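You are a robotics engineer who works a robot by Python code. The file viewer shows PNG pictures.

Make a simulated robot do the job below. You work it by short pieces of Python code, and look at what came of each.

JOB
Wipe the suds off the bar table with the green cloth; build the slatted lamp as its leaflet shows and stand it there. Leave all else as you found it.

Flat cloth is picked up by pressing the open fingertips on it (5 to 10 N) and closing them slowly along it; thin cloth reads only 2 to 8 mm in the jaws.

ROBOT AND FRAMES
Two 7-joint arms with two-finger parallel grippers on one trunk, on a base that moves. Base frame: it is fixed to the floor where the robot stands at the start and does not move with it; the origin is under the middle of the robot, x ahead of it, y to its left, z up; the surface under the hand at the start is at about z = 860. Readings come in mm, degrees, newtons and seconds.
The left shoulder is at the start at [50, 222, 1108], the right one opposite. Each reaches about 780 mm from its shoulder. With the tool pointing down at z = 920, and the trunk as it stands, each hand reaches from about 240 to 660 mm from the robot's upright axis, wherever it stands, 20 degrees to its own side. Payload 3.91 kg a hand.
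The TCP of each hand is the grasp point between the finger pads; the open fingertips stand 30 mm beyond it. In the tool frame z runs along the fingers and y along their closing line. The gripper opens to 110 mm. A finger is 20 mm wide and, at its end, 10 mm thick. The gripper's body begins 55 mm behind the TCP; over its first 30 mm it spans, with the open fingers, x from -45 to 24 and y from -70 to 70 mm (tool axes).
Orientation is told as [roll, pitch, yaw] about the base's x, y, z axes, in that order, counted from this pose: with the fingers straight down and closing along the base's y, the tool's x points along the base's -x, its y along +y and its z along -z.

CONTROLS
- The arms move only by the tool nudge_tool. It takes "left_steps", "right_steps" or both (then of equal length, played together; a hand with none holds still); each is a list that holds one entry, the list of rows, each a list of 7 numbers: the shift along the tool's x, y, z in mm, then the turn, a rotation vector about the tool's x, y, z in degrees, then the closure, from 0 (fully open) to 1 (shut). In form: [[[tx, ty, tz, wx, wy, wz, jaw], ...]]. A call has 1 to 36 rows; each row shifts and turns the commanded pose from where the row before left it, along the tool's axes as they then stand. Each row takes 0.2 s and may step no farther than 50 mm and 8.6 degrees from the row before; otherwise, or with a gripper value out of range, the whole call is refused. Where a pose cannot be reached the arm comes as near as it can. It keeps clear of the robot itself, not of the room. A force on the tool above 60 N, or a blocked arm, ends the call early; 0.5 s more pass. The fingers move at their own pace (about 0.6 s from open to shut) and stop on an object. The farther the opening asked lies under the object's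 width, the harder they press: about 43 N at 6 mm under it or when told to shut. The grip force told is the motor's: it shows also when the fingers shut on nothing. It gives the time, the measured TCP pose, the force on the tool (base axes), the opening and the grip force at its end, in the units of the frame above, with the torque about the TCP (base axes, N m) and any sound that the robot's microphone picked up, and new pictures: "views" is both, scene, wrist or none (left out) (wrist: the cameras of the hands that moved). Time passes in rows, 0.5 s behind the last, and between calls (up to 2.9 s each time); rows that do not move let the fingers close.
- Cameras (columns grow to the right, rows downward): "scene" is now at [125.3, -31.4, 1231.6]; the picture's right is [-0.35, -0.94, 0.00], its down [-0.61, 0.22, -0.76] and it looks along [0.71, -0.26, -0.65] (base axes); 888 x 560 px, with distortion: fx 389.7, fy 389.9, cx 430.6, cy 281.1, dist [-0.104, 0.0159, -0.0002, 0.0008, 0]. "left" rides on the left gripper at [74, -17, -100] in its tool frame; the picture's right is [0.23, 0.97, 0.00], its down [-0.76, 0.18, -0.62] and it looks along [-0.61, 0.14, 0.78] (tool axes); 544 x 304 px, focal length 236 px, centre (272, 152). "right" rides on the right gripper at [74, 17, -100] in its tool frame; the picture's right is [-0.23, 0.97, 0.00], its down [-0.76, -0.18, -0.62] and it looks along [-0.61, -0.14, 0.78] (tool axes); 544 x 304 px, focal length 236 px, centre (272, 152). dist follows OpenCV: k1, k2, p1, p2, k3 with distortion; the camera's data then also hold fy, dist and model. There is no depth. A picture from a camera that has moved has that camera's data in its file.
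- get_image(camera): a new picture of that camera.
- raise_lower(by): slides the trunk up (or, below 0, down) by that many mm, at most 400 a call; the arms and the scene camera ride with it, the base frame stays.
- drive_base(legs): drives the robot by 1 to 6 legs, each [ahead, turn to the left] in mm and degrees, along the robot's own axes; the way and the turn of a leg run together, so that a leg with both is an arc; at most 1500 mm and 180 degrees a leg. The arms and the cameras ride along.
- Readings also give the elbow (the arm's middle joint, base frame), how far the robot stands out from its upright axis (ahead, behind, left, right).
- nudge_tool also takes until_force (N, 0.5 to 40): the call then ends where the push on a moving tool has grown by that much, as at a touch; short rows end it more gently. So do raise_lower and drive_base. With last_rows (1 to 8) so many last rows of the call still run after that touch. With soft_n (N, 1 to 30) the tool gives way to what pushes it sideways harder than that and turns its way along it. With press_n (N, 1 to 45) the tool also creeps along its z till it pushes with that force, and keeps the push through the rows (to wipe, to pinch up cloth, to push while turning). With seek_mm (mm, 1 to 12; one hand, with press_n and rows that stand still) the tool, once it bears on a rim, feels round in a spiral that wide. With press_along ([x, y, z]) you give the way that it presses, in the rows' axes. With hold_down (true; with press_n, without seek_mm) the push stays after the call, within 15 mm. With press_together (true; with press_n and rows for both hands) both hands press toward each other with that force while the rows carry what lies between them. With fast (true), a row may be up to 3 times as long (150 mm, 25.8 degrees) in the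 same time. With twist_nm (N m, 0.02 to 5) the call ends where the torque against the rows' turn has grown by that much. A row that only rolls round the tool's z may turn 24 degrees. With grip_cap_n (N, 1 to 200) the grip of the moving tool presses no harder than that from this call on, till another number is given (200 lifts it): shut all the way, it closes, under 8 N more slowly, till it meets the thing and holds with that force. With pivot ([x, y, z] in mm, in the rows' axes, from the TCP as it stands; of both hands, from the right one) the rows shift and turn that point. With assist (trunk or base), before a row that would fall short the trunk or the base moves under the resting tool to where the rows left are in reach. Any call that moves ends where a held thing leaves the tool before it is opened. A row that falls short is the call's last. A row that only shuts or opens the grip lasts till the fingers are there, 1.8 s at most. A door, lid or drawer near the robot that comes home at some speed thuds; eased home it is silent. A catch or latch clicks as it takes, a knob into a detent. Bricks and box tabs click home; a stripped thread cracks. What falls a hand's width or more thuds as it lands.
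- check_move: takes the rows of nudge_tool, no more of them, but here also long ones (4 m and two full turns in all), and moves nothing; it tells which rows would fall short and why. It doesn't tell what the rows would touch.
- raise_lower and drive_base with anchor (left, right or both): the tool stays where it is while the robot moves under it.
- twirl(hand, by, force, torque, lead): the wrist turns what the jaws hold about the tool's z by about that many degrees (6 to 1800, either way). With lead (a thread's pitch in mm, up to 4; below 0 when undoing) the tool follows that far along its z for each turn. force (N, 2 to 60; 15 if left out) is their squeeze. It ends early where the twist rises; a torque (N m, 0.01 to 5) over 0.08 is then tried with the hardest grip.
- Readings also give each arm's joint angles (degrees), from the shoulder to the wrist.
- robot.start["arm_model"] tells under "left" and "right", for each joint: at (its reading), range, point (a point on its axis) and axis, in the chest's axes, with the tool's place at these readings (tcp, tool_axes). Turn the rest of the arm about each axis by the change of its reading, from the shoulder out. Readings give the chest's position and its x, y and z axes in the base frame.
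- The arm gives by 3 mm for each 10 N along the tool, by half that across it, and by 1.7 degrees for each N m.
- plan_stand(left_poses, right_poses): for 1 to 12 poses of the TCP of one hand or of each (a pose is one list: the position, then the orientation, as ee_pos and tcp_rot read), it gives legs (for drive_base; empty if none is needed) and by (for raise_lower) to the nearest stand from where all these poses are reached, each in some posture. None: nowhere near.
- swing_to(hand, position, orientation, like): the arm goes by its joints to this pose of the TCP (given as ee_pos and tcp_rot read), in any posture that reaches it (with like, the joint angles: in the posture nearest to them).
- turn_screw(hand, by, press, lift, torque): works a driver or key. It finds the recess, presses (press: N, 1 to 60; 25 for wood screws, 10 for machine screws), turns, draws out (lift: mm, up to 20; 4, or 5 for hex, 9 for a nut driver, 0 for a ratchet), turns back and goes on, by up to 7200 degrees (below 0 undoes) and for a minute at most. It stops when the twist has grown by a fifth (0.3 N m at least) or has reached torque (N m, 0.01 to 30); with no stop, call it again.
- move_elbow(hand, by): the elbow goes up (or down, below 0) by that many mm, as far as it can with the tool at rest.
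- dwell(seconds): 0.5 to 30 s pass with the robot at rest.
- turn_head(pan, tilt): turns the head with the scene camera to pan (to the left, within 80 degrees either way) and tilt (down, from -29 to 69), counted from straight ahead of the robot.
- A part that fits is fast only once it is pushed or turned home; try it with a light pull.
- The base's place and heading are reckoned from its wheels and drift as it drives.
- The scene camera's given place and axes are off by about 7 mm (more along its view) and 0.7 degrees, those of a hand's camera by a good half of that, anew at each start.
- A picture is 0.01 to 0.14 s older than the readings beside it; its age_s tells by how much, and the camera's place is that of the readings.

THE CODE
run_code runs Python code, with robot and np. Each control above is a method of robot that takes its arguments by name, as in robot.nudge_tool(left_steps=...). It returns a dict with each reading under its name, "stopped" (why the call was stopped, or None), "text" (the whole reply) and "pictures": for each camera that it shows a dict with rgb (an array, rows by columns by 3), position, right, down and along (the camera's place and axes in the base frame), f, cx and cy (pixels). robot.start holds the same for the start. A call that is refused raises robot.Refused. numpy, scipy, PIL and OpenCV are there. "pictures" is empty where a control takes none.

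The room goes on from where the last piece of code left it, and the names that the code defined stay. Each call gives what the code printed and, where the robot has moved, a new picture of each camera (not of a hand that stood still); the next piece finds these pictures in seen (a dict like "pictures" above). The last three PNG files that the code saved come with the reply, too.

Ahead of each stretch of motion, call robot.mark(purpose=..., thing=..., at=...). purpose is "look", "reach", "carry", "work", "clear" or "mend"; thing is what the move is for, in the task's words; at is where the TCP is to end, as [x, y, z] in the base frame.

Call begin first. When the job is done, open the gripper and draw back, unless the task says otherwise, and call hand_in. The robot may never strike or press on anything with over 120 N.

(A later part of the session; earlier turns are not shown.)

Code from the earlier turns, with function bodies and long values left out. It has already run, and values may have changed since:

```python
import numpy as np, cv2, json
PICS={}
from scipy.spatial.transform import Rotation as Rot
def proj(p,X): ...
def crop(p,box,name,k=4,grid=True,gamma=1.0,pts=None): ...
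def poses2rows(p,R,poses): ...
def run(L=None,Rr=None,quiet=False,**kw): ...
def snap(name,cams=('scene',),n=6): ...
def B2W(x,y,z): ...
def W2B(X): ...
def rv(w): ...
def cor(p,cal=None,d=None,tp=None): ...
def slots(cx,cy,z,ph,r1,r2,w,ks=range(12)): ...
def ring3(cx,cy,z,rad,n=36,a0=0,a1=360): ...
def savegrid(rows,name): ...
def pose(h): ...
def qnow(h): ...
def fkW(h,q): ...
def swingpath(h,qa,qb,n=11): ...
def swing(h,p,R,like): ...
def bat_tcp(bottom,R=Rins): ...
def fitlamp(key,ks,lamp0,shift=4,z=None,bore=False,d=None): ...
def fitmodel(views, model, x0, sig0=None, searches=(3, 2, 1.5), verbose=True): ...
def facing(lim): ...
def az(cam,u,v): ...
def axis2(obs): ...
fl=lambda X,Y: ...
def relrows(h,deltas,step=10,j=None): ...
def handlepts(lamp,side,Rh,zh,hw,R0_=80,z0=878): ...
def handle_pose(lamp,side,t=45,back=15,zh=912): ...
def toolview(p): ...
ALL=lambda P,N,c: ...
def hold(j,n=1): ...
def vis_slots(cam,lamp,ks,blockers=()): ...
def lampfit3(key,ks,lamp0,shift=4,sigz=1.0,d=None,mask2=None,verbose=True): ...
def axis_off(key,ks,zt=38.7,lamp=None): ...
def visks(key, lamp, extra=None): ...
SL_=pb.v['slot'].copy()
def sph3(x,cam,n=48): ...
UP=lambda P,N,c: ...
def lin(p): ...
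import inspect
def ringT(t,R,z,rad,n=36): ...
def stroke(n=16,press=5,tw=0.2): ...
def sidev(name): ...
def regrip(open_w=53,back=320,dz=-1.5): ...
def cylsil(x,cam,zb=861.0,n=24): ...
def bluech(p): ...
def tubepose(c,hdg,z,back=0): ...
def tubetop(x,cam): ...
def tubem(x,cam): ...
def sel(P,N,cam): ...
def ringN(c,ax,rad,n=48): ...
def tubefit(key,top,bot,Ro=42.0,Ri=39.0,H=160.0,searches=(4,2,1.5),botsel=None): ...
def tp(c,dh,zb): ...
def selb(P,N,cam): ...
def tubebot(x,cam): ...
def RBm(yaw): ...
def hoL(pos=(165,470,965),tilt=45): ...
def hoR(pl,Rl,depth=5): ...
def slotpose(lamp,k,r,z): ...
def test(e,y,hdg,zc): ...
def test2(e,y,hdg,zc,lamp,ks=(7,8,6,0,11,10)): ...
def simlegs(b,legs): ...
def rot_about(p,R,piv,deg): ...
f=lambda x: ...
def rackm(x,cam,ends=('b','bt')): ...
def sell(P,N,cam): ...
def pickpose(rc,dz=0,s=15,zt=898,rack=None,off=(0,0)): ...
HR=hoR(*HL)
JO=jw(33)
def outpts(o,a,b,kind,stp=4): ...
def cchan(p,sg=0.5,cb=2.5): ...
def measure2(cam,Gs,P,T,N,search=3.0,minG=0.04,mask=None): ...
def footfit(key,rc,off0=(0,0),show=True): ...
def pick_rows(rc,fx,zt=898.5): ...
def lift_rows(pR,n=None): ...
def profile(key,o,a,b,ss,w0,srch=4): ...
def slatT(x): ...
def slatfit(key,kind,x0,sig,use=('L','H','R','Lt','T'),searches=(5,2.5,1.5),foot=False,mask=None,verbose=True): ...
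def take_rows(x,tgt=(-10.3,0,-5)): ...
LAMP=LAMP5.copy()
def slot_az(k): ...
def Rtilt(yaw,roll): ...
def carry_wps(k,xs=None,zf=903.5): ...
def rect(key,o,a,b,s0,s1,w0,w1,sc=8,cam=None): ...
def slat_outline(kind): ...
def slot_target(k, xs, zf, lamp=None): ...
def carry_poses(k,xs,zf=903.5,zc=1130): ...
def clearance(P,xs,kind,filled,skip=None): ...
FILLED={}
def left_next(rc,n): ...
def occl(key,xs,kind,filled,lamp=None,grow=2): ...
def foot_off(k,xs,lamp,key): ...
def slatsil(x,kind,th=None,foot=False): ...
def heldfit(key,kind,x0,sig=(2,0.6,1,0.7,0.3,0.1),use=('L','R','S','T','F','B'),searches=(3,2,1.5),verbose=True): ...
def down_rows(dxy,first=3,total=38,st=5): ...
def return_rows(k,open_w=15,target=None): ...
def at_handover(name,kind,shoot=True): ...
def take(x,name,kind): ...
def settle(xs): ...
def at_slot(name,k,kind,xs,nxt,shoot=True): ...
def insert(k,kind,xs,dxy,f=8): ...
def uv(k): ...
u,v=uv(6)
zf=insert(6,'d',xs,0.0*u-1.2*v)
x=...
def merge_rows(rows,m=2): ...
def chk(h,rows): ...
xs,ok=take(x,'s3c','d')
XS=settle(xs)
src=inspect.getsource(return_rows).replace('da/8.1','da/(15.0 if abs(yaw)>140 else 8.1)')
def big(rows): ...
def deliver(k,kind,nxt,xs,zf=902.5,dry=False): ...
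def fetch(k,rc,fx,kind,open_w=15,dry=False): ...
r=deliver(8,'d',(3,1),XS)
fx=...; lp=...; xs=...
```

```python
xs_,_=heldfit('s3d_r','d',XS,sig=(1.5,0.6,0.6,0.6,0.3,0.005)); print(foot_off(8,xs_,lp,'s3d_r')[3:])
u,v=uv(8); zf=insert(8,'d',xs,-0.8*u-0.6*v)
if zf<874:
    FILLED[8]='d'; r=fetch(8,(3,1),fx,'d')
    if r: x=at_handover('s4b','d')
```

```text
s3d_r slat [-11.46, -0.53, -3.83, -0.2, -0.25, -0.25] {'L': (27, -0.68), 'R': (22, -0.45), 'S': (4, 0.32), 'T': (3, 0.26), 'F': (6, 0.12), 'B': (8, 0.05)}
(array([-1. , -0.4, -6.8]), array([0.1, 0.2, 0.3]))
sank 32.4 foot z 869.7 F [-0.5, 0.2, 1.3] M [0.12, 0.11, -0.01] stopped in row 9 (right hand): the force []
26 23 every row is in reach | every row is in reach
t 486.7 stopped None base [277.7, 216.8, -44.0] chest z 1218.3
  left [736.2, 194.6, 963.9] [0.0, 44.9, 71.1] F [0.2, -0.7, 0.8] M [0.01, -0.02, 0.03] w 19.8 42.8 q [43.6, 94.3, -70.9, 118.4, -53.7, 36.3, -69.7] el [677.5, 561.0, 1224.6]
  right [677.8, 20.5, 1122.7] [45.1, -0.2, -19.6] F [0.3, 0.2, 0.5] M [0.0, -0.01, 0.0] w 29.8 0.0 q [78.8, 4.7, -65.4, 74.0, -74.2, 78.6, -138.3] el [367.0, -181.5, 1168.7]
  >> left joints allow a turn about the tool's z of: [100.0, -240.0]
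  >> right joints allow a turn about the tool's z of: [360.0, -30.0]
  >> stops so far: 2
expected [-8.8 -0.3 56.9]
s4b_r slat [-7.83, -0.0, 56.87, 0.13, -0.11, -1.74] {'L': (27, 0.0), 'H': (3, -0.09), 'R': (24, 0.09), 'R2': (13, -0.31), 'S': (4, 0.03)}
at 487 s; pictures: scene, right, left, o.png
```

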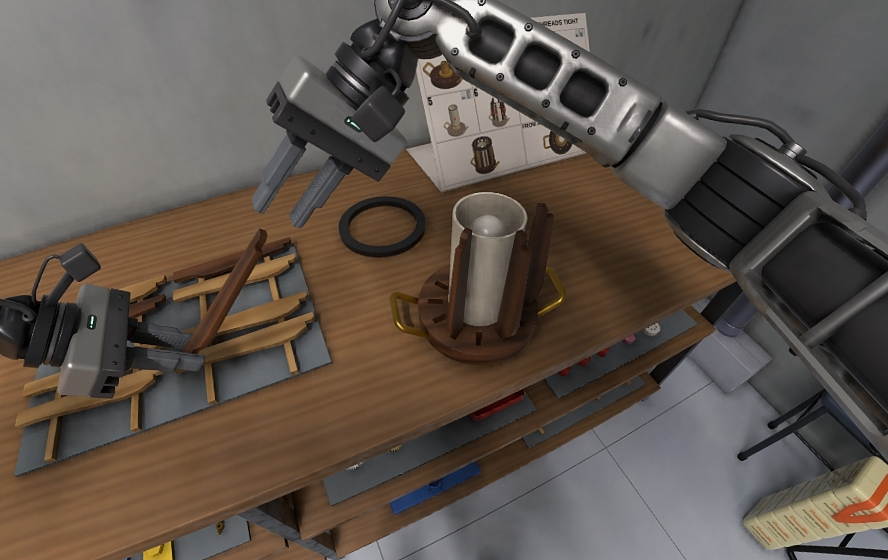

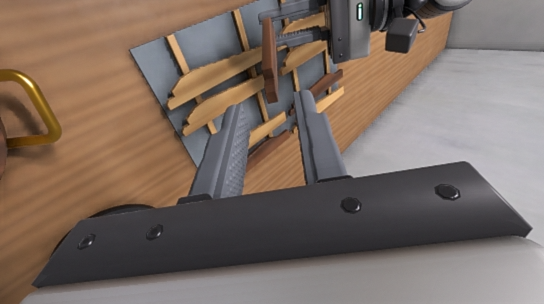

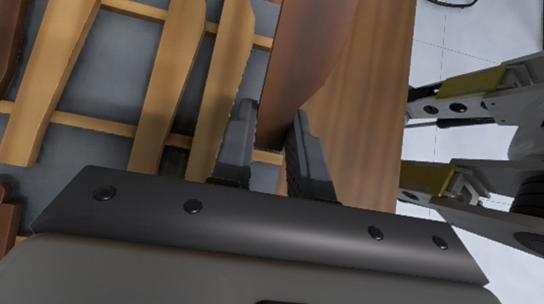

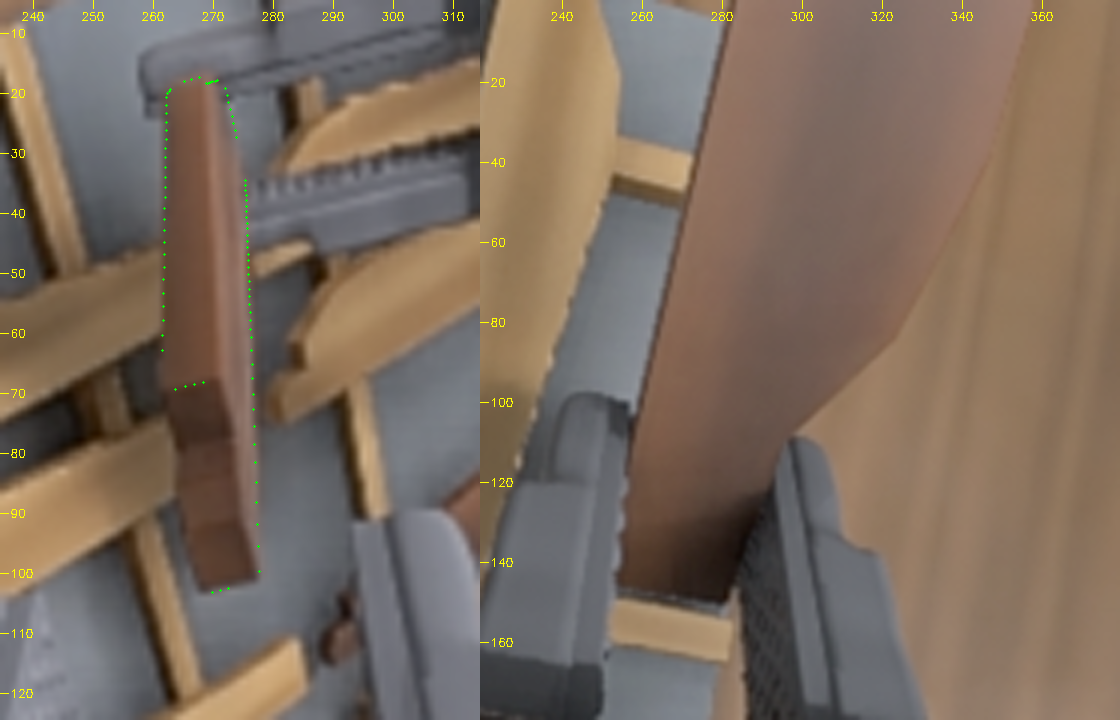

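```python
xs,ok=take(x,'s4c','d'); XS=settle(xs)
if ok:
    r=deliver(10,'d',(4,1),XS)
    if r: xs,d,fx,lp=at_slot('s4d',10,'d',XS,(4,1))
```

```text
right w 7.1 F [-0.1, 1.1, 1.1] left F [0.0, -0.5, -0.1] None
s4c_r slat [-12.37, -0.78, -3.71, 0.24, -0.67, -0.72] {'L': (27, -0.11), 'R': (24, -0.18), 'S': (4, 0.21), 'T': (3, 0.2), 'H': (3, 0.12)}
24 every row is in reach | every row is in reach | clear [9.7 7.3] [23.3 46.2]
t 494.1 stopped None base [277.7, 216.8, -44.0] chest z 1215.7
  left [989.1, 356.9, 940.6] [-0.1, 0.1, 70.4] F [0.3, -0.2, 0.1] M [0.01, 0.01, -0.01] w 32.9 0.1 q [58.0, 73.3, -62.7, 61.2, -95.8, 82.5, -79.4] el [731.3, 485.5, 1167.9]
  right [585.7, -213.7, 1098.8] [-0.1, -0.3, 102.6] F [-0.1, -0.1, 0.4] M [-0.02, 0.01, 0.02] w 7.1 42.5 q [98.8, 21.8, -90.0, 73.2, -83.0, 95.5, 85.1] el [297.6, -234.3, 1257.1]
  >> left joints allow a turn about the tool's z of: [90.0, -250.0]
  >> right joints allow a turn about the tool's z of: [90.0, -250.0]
  >> stops so far: 2
s4d_r slat [-12.07, -0.3, -4.36, 0.03, -0.19, -0.29] {'L': (27, -0.02), 'R': (21, -0.07), 'S': (4, -0.28), 'T': (3, 0.01), 'F': (6, 0.05), 'B': (8, -0.0)}
s4d_r lamp [117.34, 90.99, 895.23] -16.96 med 0.21 40
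slot-foot r,t,z [-1.2  1.8 -8.5] lean [ 0.2  0.1 -0.1]
s4d_l (4, 1) foot off [1.4 2.  0.6] n 24 10 10 med 0.29
at 494 s; pictures: scene, right, left, o.png
```

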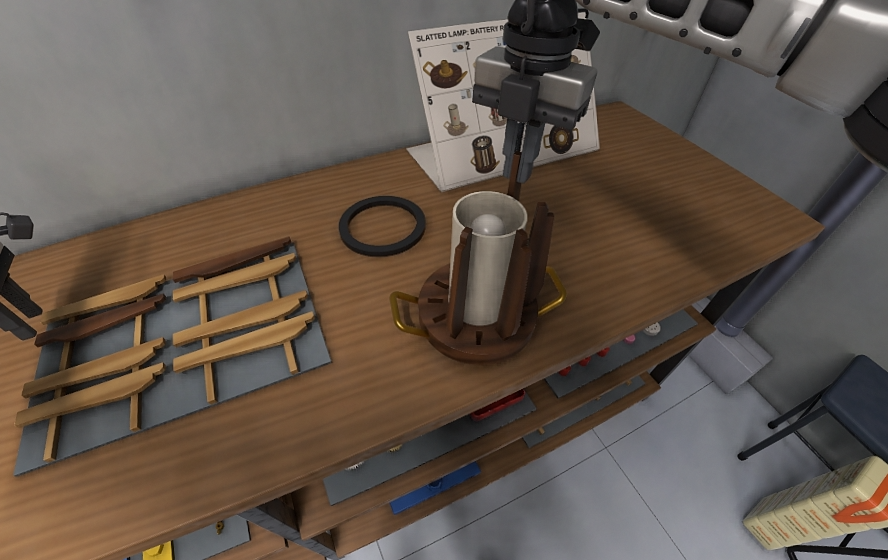

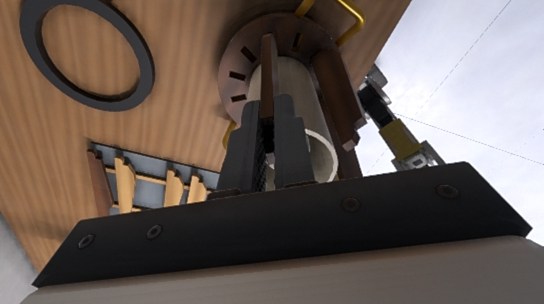

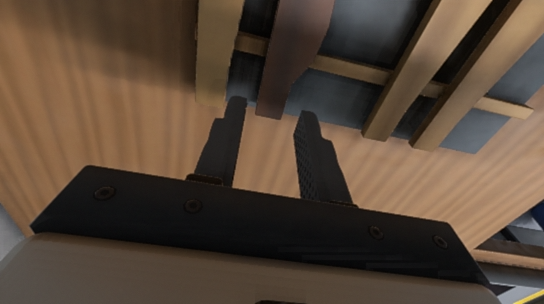

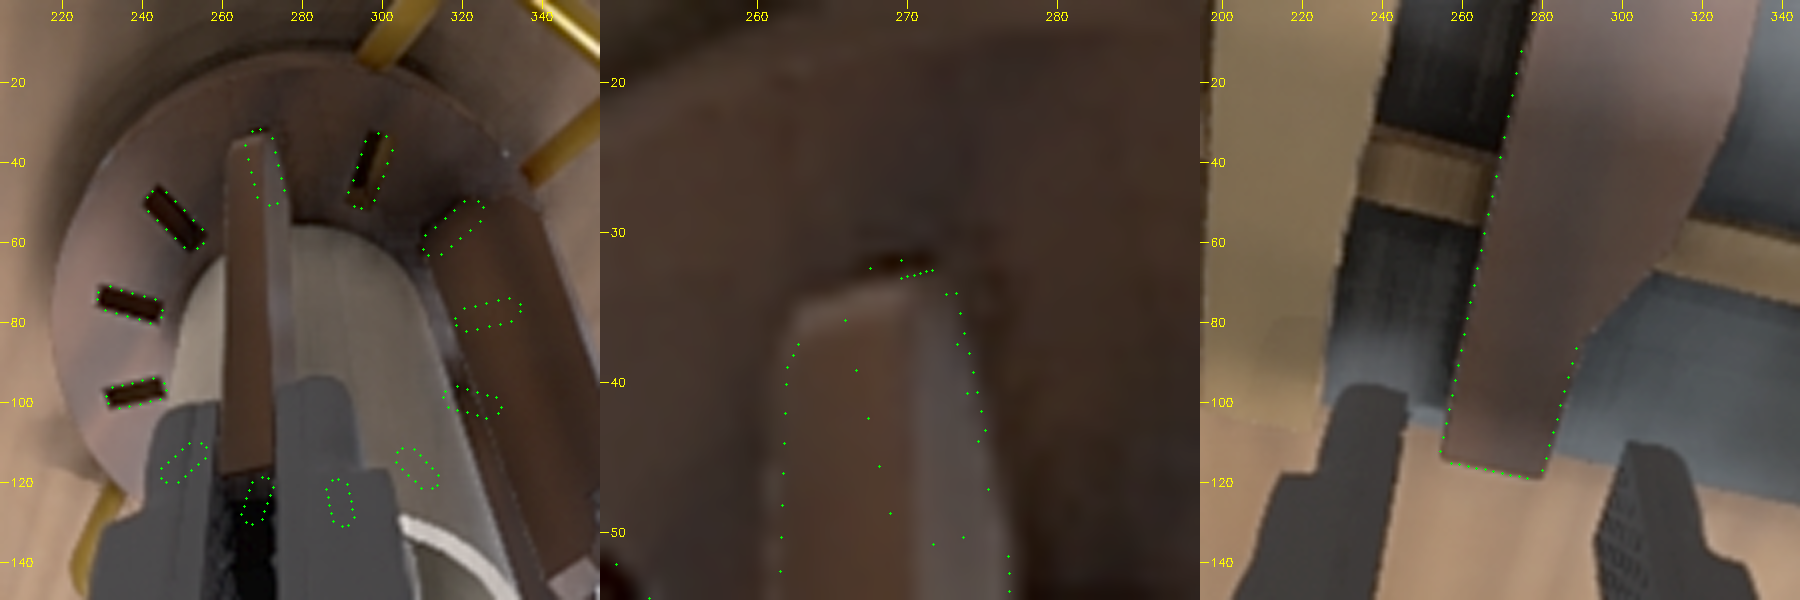

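```python
u,v=uv(10); zf=insert(10,'d',xs,-0.9*u+1.7*v)
if zf<874:
    FILLED[10]='d'; r=fetch(10,(4,1),fx,'d')
    if r: x=at_handover('s5b','d')
```

```text
sank 33.5 foot z 870.2 F [-0.1, -0.5, 0.9] M [-0.03, -0.02, -0.02] stopped in row 9 (right hand): the force []
22 22 every row is in reach | every row is in reach
t 501.5 stopped None base [277.7, 216.8, -44.0] chest z 1215.7
  left [736.7, 193.0, 963.9] [0.1, 45.0, 71.0] F [0.8, 0.2, -0.7] M [0.03, -0.02, 0.01] w 19.8 42.9 q [39.2, 94.6, -66.2, 118.9, -53.5, 36.3, -69.4] el [675.1, 560.1, 1227.7]
  right [678.8, 20.8, 1123.8] [45.0, -0.2, -19.1] F [-0.3, -0.4, 0.0] M [-0.01, 0.01, 0.03] w 29.9 0.0 q [77.8, 3.6, -62.9, 73.4, -76.2, 80.9, -138.2] el [365.9, -175.6, 1161.2]
  >> left joints allow a turn about the tool's z of: [100.0, -240.0]
  >> right joints allow a turn about the tool's z of: [360.0, -30.0]
  >> stops so far: 2
expected [-8.9 -2.  56.8]
s5b_r slat [-7.18, -3.13, 56.8, -0.1, -0.4, -0.98] {'L': (27, 0.03), 'H': (3, -0.09), 'R': (24, 0.15), 'R2': (11, -0.26), 'S': (4, 0.01)}
at 502 s; pictures: scene, right, left, o.png
```

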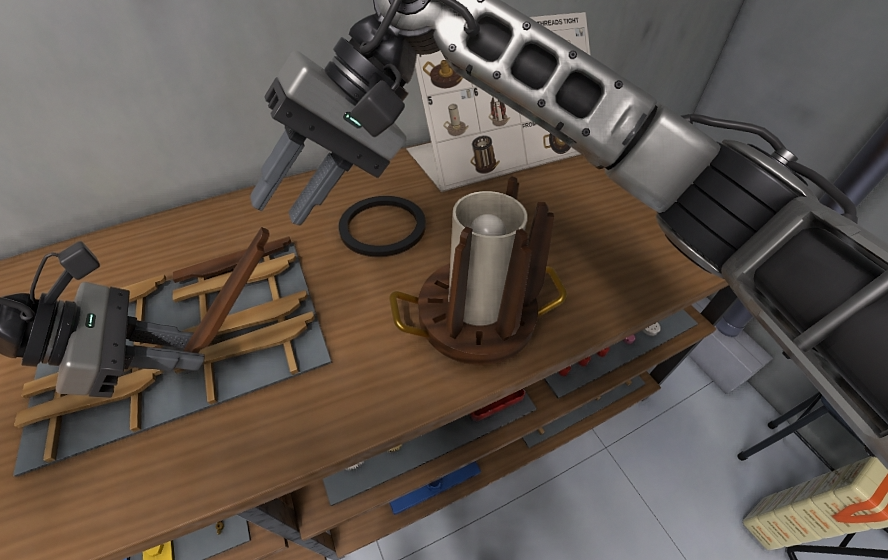

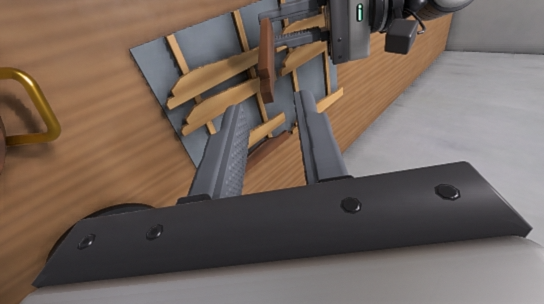

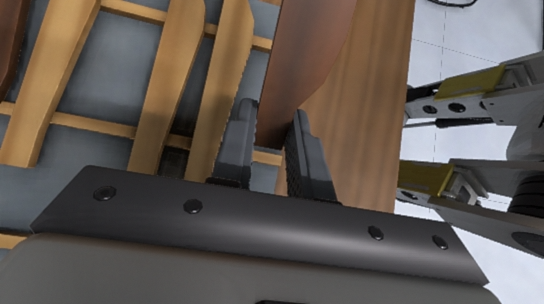

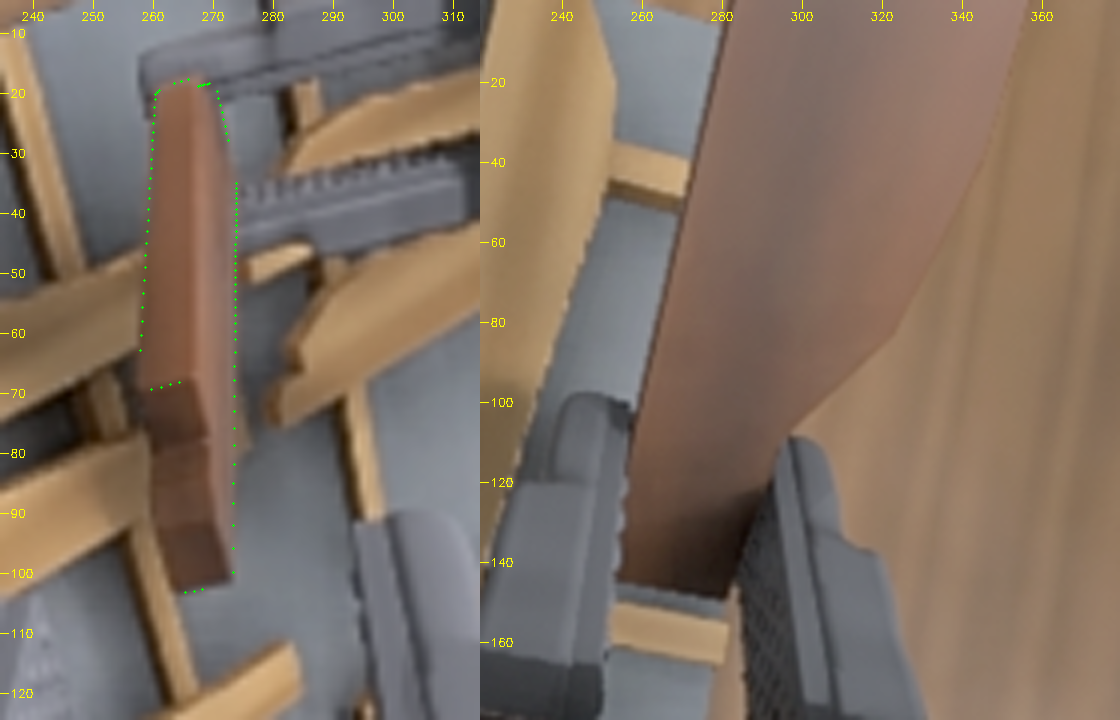

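```python
LAMP[:2]=B2W(117.6,90.2,0)[:2]; LAMP[3]=-17.12
xs,ok=take(x,'s5c','d'); XS=settle(xs)
if ok:
    r=deliver(0,'d',(5,0),XS)
    if r: xs,d,fx,lp=at_slot('s5d',0,'d',XS,(5,0))
```

```text
right w 7.1 F [0.3, -0.5, 0.3] left F [-0.4, 0.6, -1.3] None
s5c_r slat [-11.16, -0.78, -3.94, -0.02, -0.7, -0.54] {'L': (27, -0.1), 'R': (24, -0.17), 'S': (4, 0.09), 'T': (3, 0.08), 'H': (3, 0.12)}
19 every row is in reach | every row is in reach | clear [8.8 7.3] [22.8 46.8]
t 507.9 stopped None base [277.7, 216.8, -44.0] chest z 1218.2
  left [955.9, 141.8, 942.4] [-0.1, 0.1, 70.5] F [0.5, 0.3, 1.0] M [-0.01, 0.01, 0.0] w 32.9 0.1 q [68.6, 46.9, -66.8, 56.0, -105.9, 87.7, -58.9] el [759.3, 351.5, 1145.4]
  right [630.8, -170.6, 1096.6] [0.0, -0.1, 162.6] F [-0.2, -0.1, -0.4] M [0.01, -0.01, 0.0] w 7.1 43.2 q [94.6, 10.9, -83.6, 65.2, -88.8, 98.6, 28.1] el [347.3, -204.9, 1245.0]
  >> left joints allow a turn about the tool's z of: [110.0, -230.0]
  >> right joints allow a turn about the tool's z of: [140.0, -200.0]
  >> stops so far: 2
s5d_r slat [-10.53, -0.3, -4.74, -0.27, -0.25, -0.32] {'L': (27, -0.03), 'R': (24, -0.11), 'S': (4, -0.04), 'T': (3, -0.06), 'F': (6, -0.01), 'B': (8, 0.17)}
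s5d_r lamp [116.89, 90.23, 895.25] -17.04 med 0.2 49
slot-foot r,t,z [ 1.2  1.5 -6.6] lean [0.4 0.2 0. ]
s5d_l (5, 0) foot off [-0.2  2.3  0.2] n 24 10 4 med 0.19
at 508 s; pictures: scene, right, left, o.png
```

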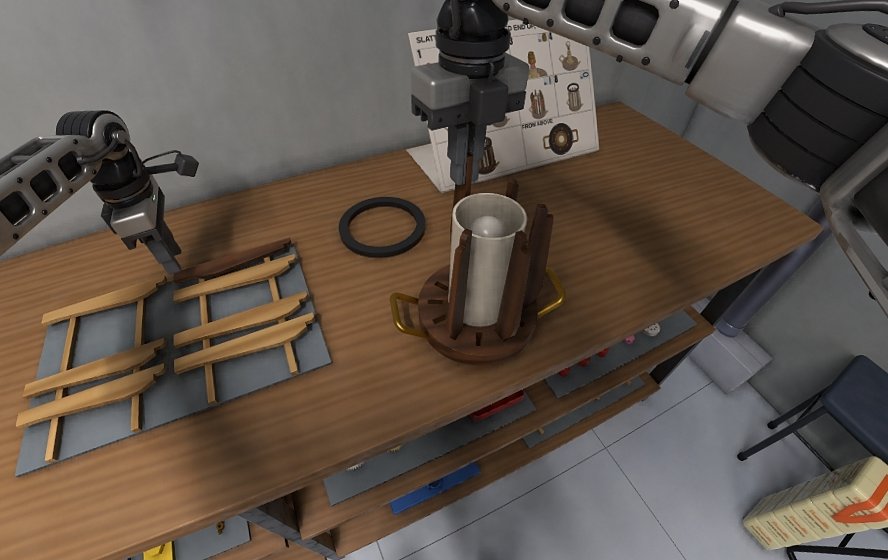

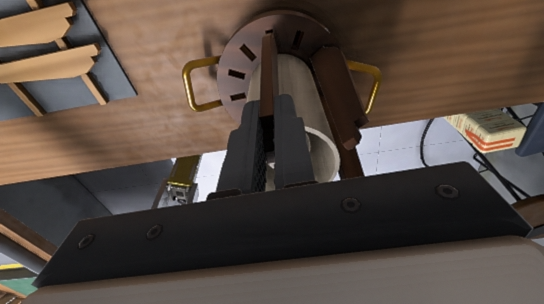

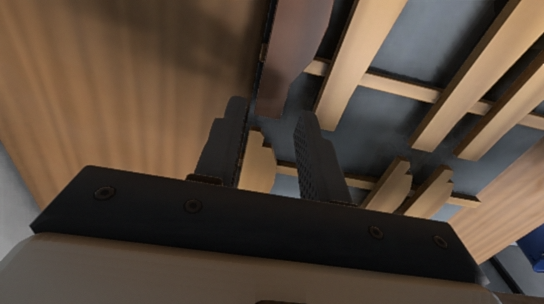

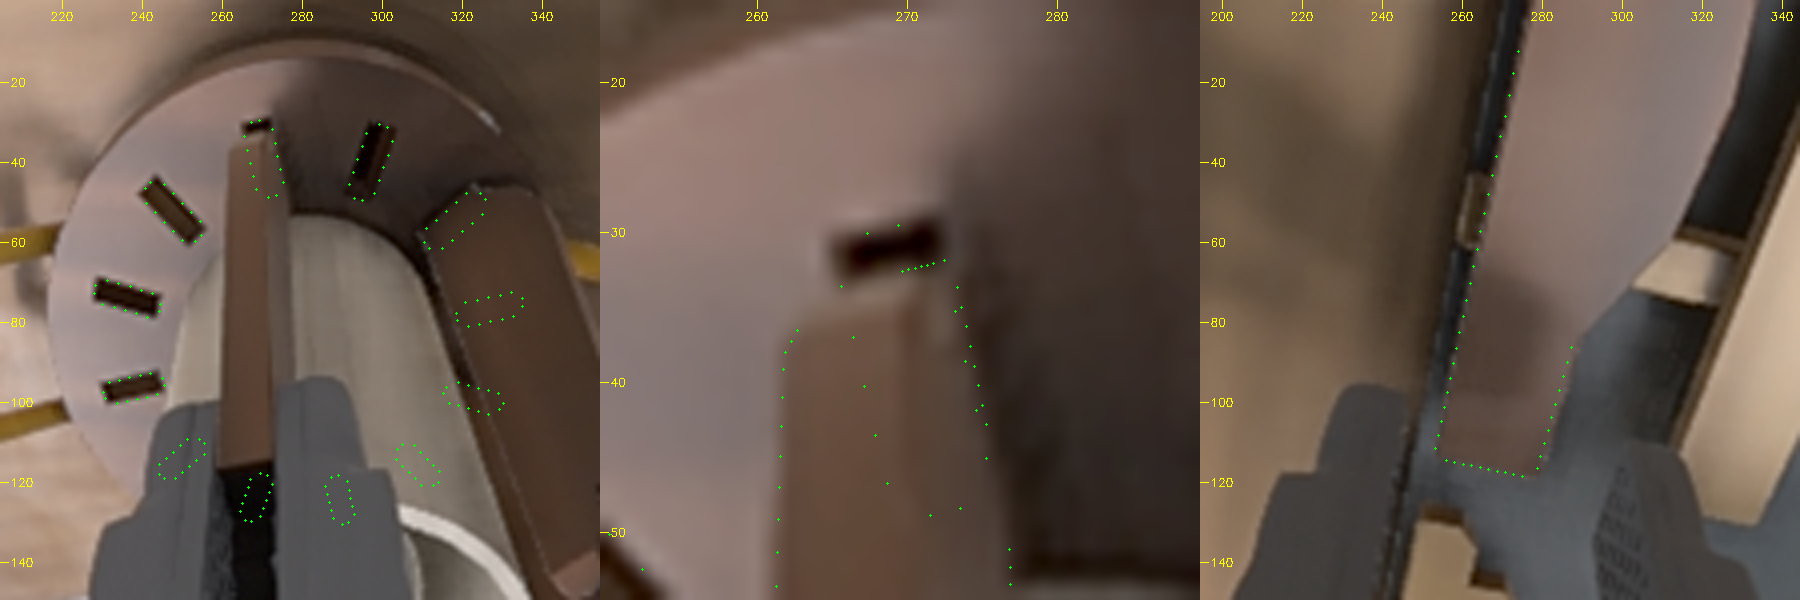

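```python
u,v=uv(0); zf=insert(0,'d',xs,1.25*u+1.4*v)
if zf<874:
    FILLED[0]='d'; r=fetch(0,(5,0),fx,'d')
    if r: x=at_handover('s6b','d')
```

```text
sank 32.5 foot z 869.4 F [-0.3, -0.9, 0.8] M [-0.06, 0.04, -0.02] stopped in row 9 (right hand): the force []
18 18 every row is in reach | every row is in reach
t 514.4 stopped None base [277.7, 216.8, -44.0] chest z 1218.2
  left [737.6, 193.4, 964.2] [0.2, 45.0, 71.3] F [-0.8, 1.1, -0.5] M [-0.01, -0.02, 0.01] w 19.8 43.5 q [32.9, 94.4, -60.7, 118.2, -52.5, 35.6, -70.4] el [679.1, 557.5, 1231.4]
  right [679.0, 21.3, 1124.6] [45.3, 0.1, -19.2] F [0.6, -0.3, 0.4] M [-0.04, 0.02, -0.02] w 29.2 0.1 q [77.1, 3.3, -62.0, 73.1, -76.8, 81.4, -138.3] el [371.1, -175.2, 1161.8]
  >> left joints allow a turn about the tool's z of: [100.0, -240.0]
  >> right joints allow a turn about the tool's z of: [360.0, -30.0]
  >> stops so far: 2
expected [-9.3 -2.  58.3]
s6b_r slat [-9.41, -2.52, 58.31, -0.16, -0.04, -2.22] {'L': (26, 0.05), 'H': (3, -0.08), 'R': (24, 0.09), 'R2': (13, -0.25), 'S': (4, 0.03)}
at 514 s; pictures: scene, right, left, o.png
```

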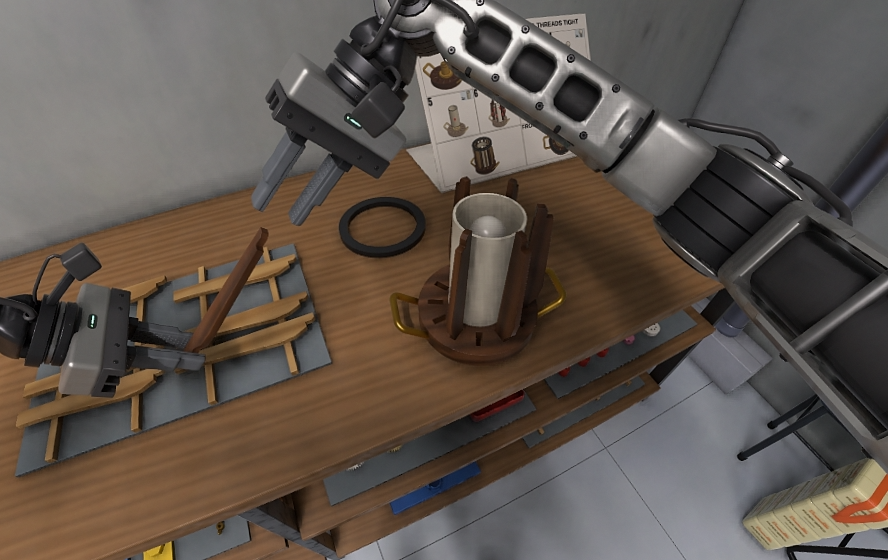

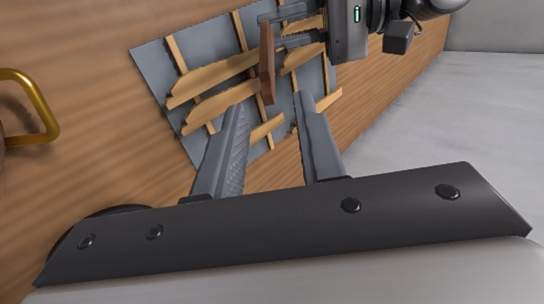

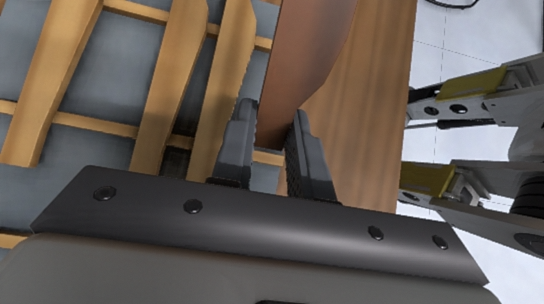

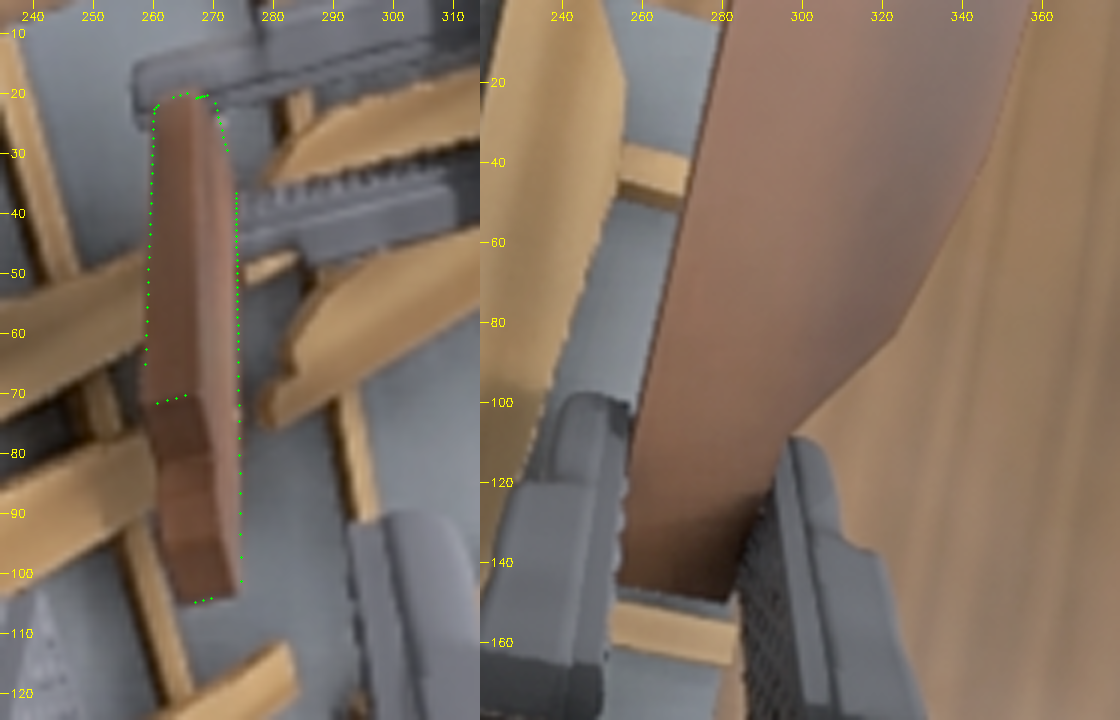

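```python
xs,ok=take(x,'s6c','d'); XS=settle(xs)
if ok:
    r=deliver(2,'d',(1,0),XS)
    if r: xs,d,fx,lp=at_slot('s6d',2,'d',XS,(1,0))
```

```text
right w 7.1 F [-0.3, 0.1, -0.3] left F [0.3, 0.5, 0.5] None
s6c_r slat [-11.51, -0.39, -4.26, 0.06, -0.21, -1.14] {'L': (27, -0.11), 'R': (24, -0.16), 'S': (4, 0.07), 'T': (3, 0.03), 'H': (3, 0.14)}
22 every row is in reach | every row is in reach | clear [10.4  7.3] [20.5 48.6]
t 521.7 stopped None base [277.7, 216.8, -44.0] chest z 1218.0
  left [787.0, 202.0, 940.1] [-0.1, 0.3, 70.0] F [-0.3, -1.0, 0.3] M [0.01, 0.04, -0.04] w 32.7 0.1 q [43.1, 70.4, -52.2, 112.2, -105.8, 88.3, -29.0] el [724.9, 485.9, 1145.8]
  right [617.2, -110.3, 1098.0] [-0.1, -0.1, -137.6] F [-0.6, -0.1, -0.6] M [-0.01, -0.01, -0.02] w 7.1 42.8 q [93.2, 10.4, -80.8, 77.2, -89.0, 100.2, -19.3] el [348.1, -203.2, 1237.6]
  >> left joints allow a turn about the tool's z of: [140.0, -200.0]
  >> right joints allow a turn about the tool's z of: [190.0, -150.0]
  >> stops so far: 2
s6d_r slat [-11.75, -0.48, -4.06, 0.03, -0.13, -0.28] {'L': (27, -0.04), 'R': (24, -0.06), 'S': (4, 0.14), 'T': (3, 0.26), 'F': (6, -0.0), 'B': (8, -0.01)}
s6d_r lamp [116.77, 89.03, 895.6] -17.31 med 0.11 28
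slot-foot r,t,z [ 0.1  0.  -7. ] lean [ 0. -0.  0.]
s6d_l (1, 0) foot off [0.8 1.8 0.1] n 24 10 8 med 0.16
at 522 s; pictures: scene, right, left, o.png
```

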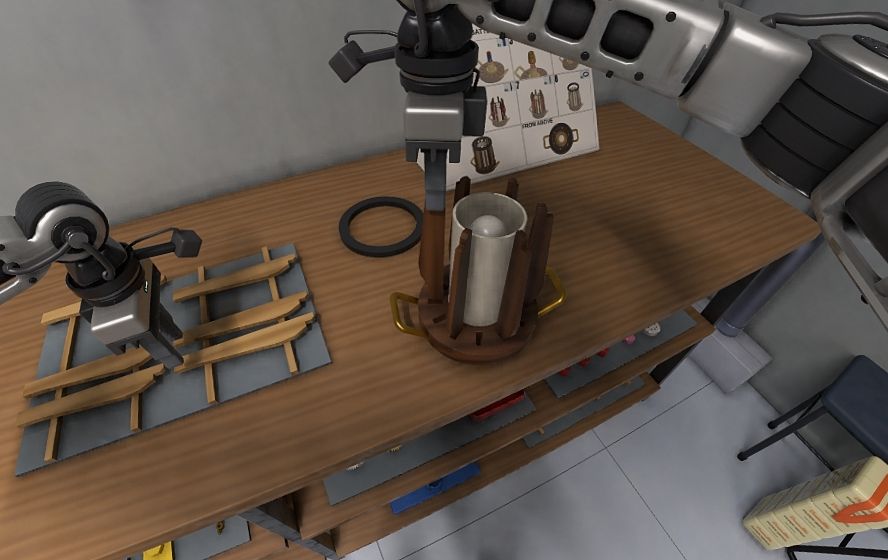

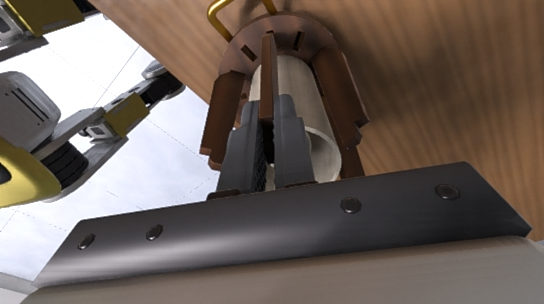

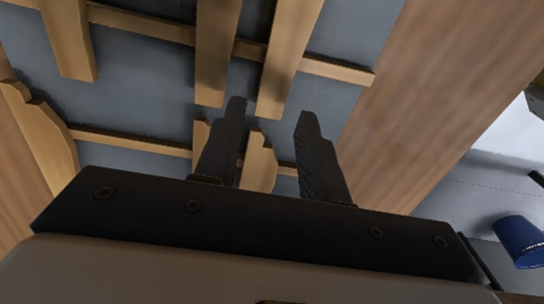

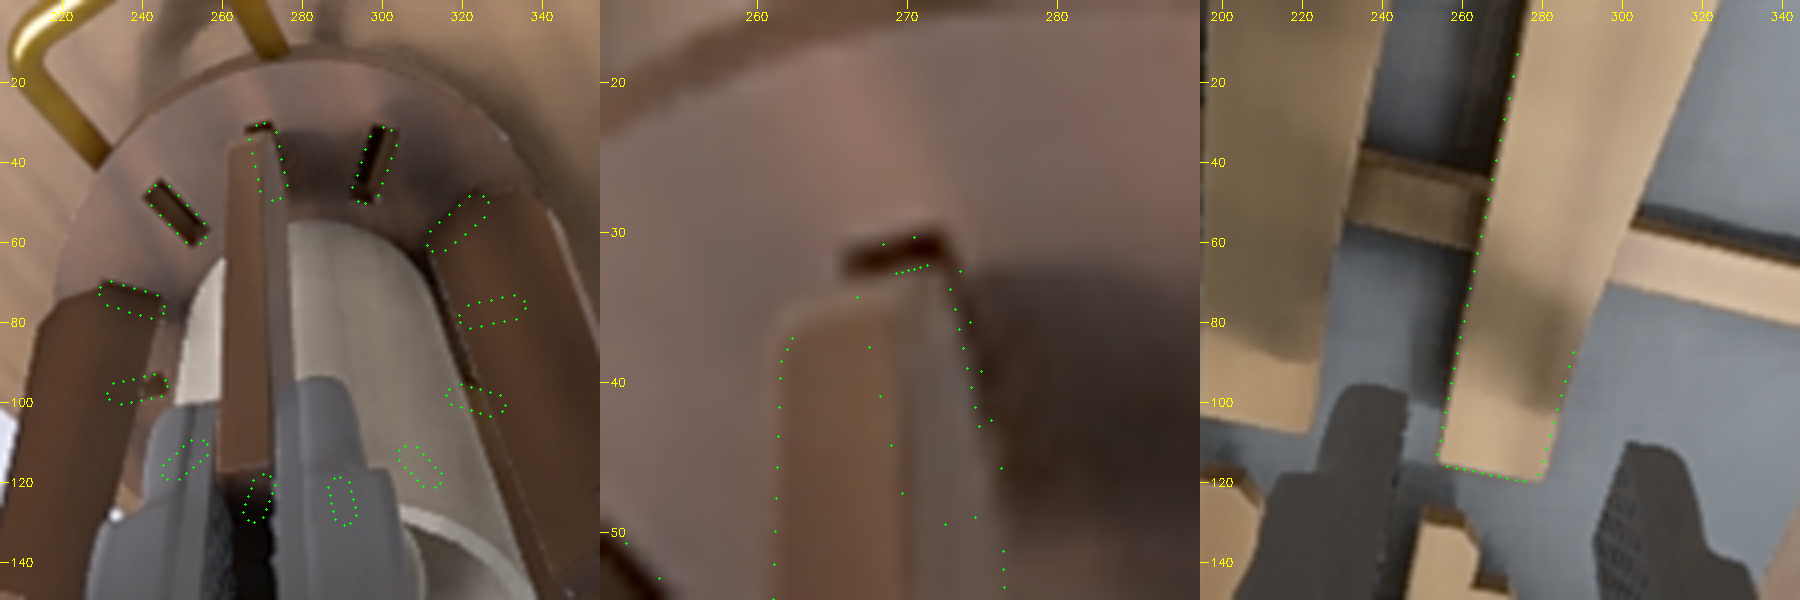

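```python
u,v=uv(2); zf=insert(2,'d',xs,0.15*u+0*v)
if zf<874:
    FILLED[2]='d'; r=fetch(2,(1,0),fx,'l')
    if r: x=at_handover('s7b','l')
```

```text
sank 33.4 foot z 869.2 F [0.2, -0.1, 1.1] M [-0.02, -0.04, -0.02] stopped in row 9 (right hand): the force []
22 22 every row is in reach | every row is in reach
t 529.4 stopped None base [277.7, 216.8, -44.0] chest z 1215.0
  left [738.4, 193.6, 966.2] [-0.2, 45.0, 70.7] F [-0.4, -0.6, -0.5] M [0.03, -0.01, -0.01] w 19.7 42.9 q [27.3, 95.2, -54.8, 118.5, -51.3, 35.6, -71.3] el [676.5, 557.1, 1229.7]
  right [677.7, 20.6, 1122.0] [45.3, 0.2, -19.1] F [-0.1, -0.6, -0.3] M [0.03, 0.03, 0.01] w 30.0 0.2 q [78.1, 3.7, -63.6, 73.3, -75.3, 80.4, -138.2] el [369.3, -176.6, 1164.8]
  >> left joints allow a turn about the tool's z of: [100.0, -340.0]
  >> right joints allow a turn about the tool's z of: [360.0, -30.0]
  >> stops so far: 2
expected [-10.7   1.   55.2]
s7b_r slat [-9.55, -0.15, 55.15, -0.3, 0.22, -3.71] {'L': (26, 0.03), 'R': (24, 0.0), 'R2': (14, -0.04), 'S': (4, -0.01)}
at 529 s; pictures: scene, right, left, o.png
```

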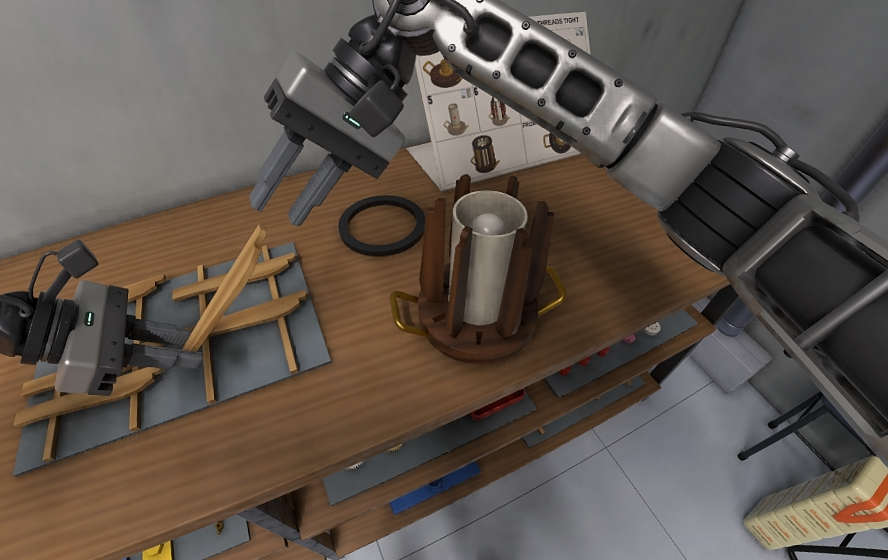

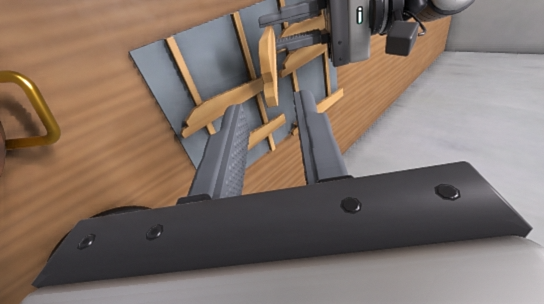

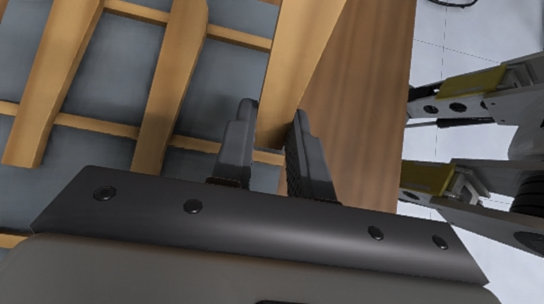

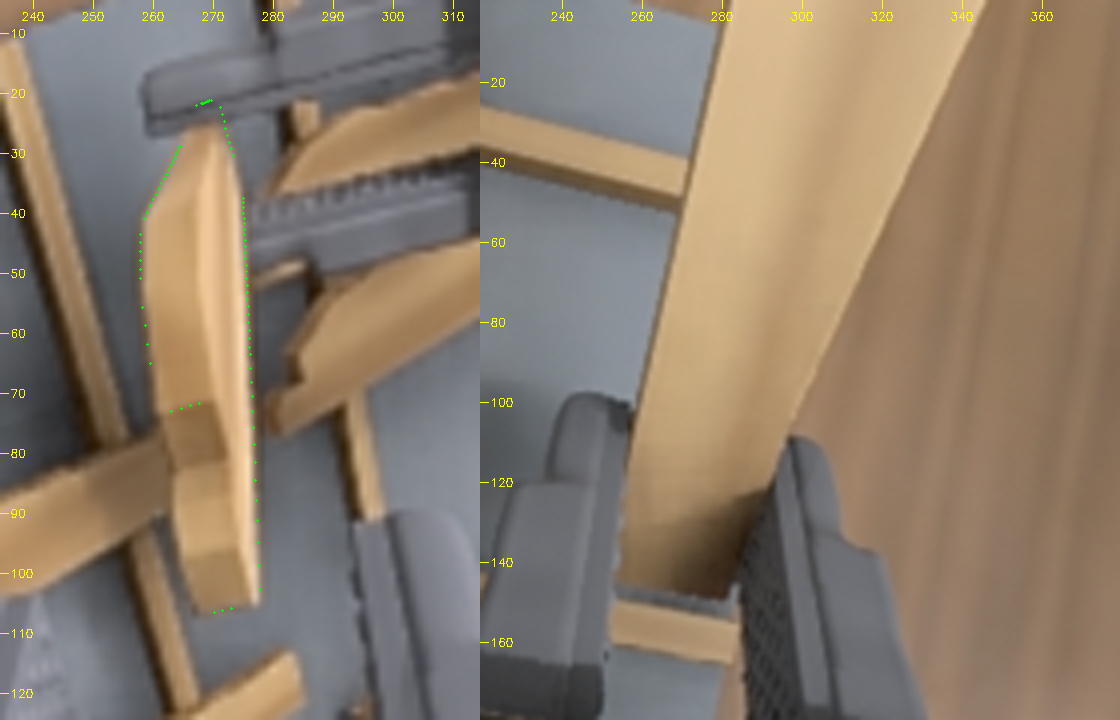

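```python
def take(x,name,kind):
    robot.mark(purpose='reach',thing=('dark' if kind=='d' else 'light')+' slat (hand over)',at=[float(v) for v in HR[0]])
    r=run(None,take_rows(x,(-10.5,0,-4.5)),quiet=True); snap(name,('right',),n=4)
    print('right w',r['right_grip_width'],'F',r['right_contact_force'],'left F',r['left_contact_force'],r['stopped'])
    xs,q=heldfit(name+'_r',kind,[-10.5,-0.2,-4,0,0,-0.2],sig=[1.5,0.6,0.5,0.3,0.3,0.1],use=('L','R','S','T')+(('H',) if kind=='d' else ()))
    crop(PICS[name+'_r'],(235,15,315,175),'o2',6,gamma=0.8,pts=q)
    return xs,(r['stopped'] is None and 5.5<r['right_grip_width']<8.5)
OFF=[0.,0.]
def slot_target(k,xs,zf,lamp=None):
    lamp=LAMP if lamp is None else lamp; a=np.radians(lamp[3]+30*k); u=np.array([np.cos(a),np.sin(a),0]); v=np.array([-u[1],u[0],0]); o,sa,b,c=slatT(xs)
    Ms=np.stack([b,c,-sa],1); Mw=np.stack([u,np.cross([0,0,-1.],u),[0,0,-1.]],1); R=Mw@Ms.T
    return np.array([lamp[0],lamp[1],zf])+(60.75+OFF[0])*u+OFF[1]*v-R@(o+10*b),R
LAMP[:2]=B2W(117.4,89.9,0)[:2]; LAMP[3]=-17.13
xs,ok=take(x,'s7c','l'); XS=settle(xs); OFF=[-0.5,1.8]
if ok: deliver(5,'l',(5,1),XS,904,dry=True)
```

```text
right w 7.3 F [-1.2, -0.3, -0.8] left F [-0.7, 0.3, -0.7] None
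s7c_r slat [-10.48, -0.75, -4.95, 0.46, -0.49, -0.36] {'L': (26, -0.07), 'R': (24, -0.12), 'S': (4, 0.21), 'T': (3, 0.18)}
13 every row is in reach | every row is in reach | clear [11.   8.8] [25.2 48.8]
[[159.0, 309.0, 1094.0], [157.0, 285.0, 1109.0], [153.0, 265.0, 1119.0], [147.0, 245.0, 1127.0], [131.0, 233.0, 1130.0], [111.0, 223.0, 1130.0], [81.0, 209.0, 1130.0], [48.0, 193.0, 1130.0], [22.0, 168.0, 1126.0], [20.0, 142.0, 1118.0], [42.0, 130.0, 1112.0], [55.0, 122.0, 1105.0], [63.0, 117.0, 1099.0]]
at 531 s; pictures: scene, right, o2.png
```

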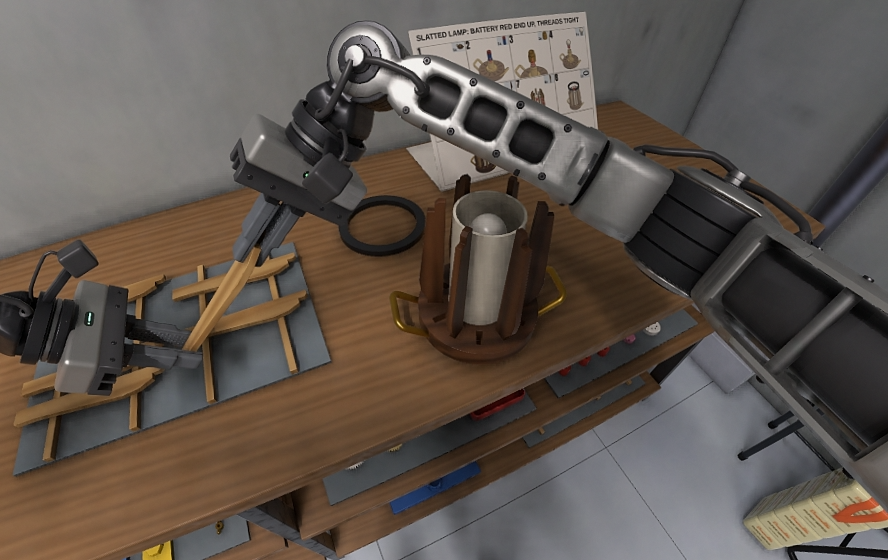

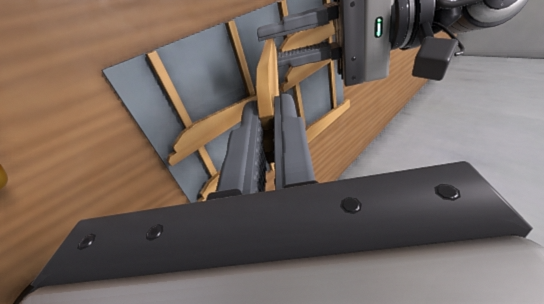

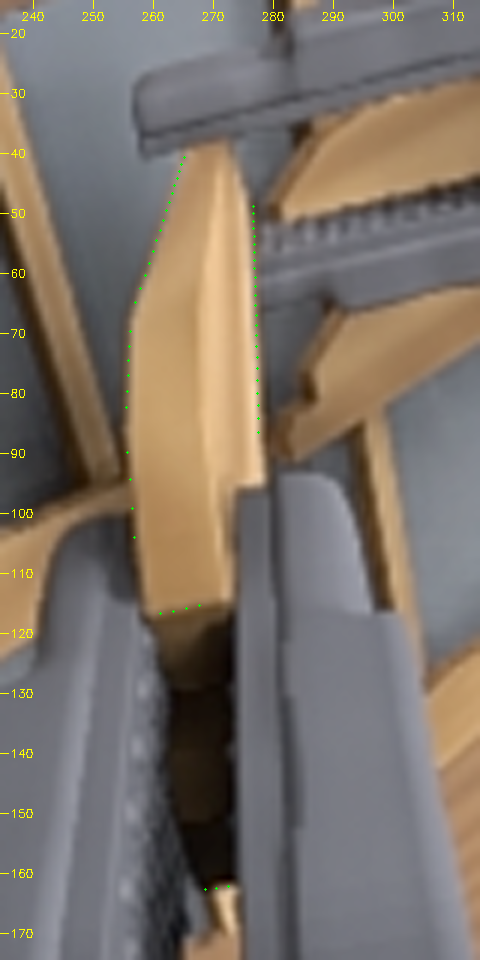

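```python
L=left_next((5,1),13); c=chk('left',L+[[0,0,42,0,0,0,JO]]); print(c)
if c.startswith('every'):
    r=deliver(5,'l',(5,1),XS,904)
    if r:
        snap('s7d',('scene','left','right'),n=8); fx,im=footfit('s7d_l',(5,1),(1,2))
        xs,q=heldfit('s7d_r','l',XS,sig=(1.5,0.6,0.6,0.6,0.3,0.02)); cr=cor(PICS['s7d_r'])
        B_=crop(PICS['s7d_r'],(250,15,290,55),None,15,gamma=0.7,pts=np.vstack([q,proj(cr,slots(*LAMP,*SL_)[0])]))
        A=crop(PICS['s7d_r'],(205,0,355,150),None,4,gamma=0.7,pts=proj(cr,np.vstack([slots(*LAMP,*SL_)[0],ring3(*LAMP[:3],87,60)[0]]))); savegrid([[A,B_,im]],'o')
```

```text
every row is in reach
13 every row is in reach | every row is in reach | clear [11.   8.8] [25.2 48.8]
t 534.5 stopped None base [277.7, 216.8, -44.0] chest z 1218.5
  left [1027.9, 342.3, 939.4] [0.4, 0.5, 70.3] F [-0.7, -0.2, -0.1] M [0.03, 0.03, -0.04] w 32.7 0.0 q [60.8, 58.1, -48.1, 37.4, -111.6, 88.2, -91.6] el [752.1, 415.2, 1149.1]
  right [529.7, -107.8, 1100.9] [-0.1, -0.6, -47.3] F [-0.2, 0.6, 0.3] M [0.01, 0.03, 0.01] w 7.3 42.6 q [95.3, 26.4, -82.9, 102.7, -83.8, 98.2, -99.7] el [279.9, -245.9, 1248.9]
  >> left joints allow a turn about the tool's z of: [80.0, -260.0]
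  >> right joints allow a turn about the tool's z of: [270.0, -70.0]
  >> stops so far: 2
s7d_l (5, 1) foot off [-0.3  2.3  1. ] n 24 10 10 med 0.4
s7d_r slat [-9.78, -0.76, -6.08, -0.53, -0.21, -0.25] {'L': (26, -0.3), 'R': (24, -0.29), 'S': (4, 0.37), 'T': (3, 0.18), 'F': (6, 0.22), 'B': (8, -0.02)}
at 535 s; pictures: scene, right, left, o.png
```

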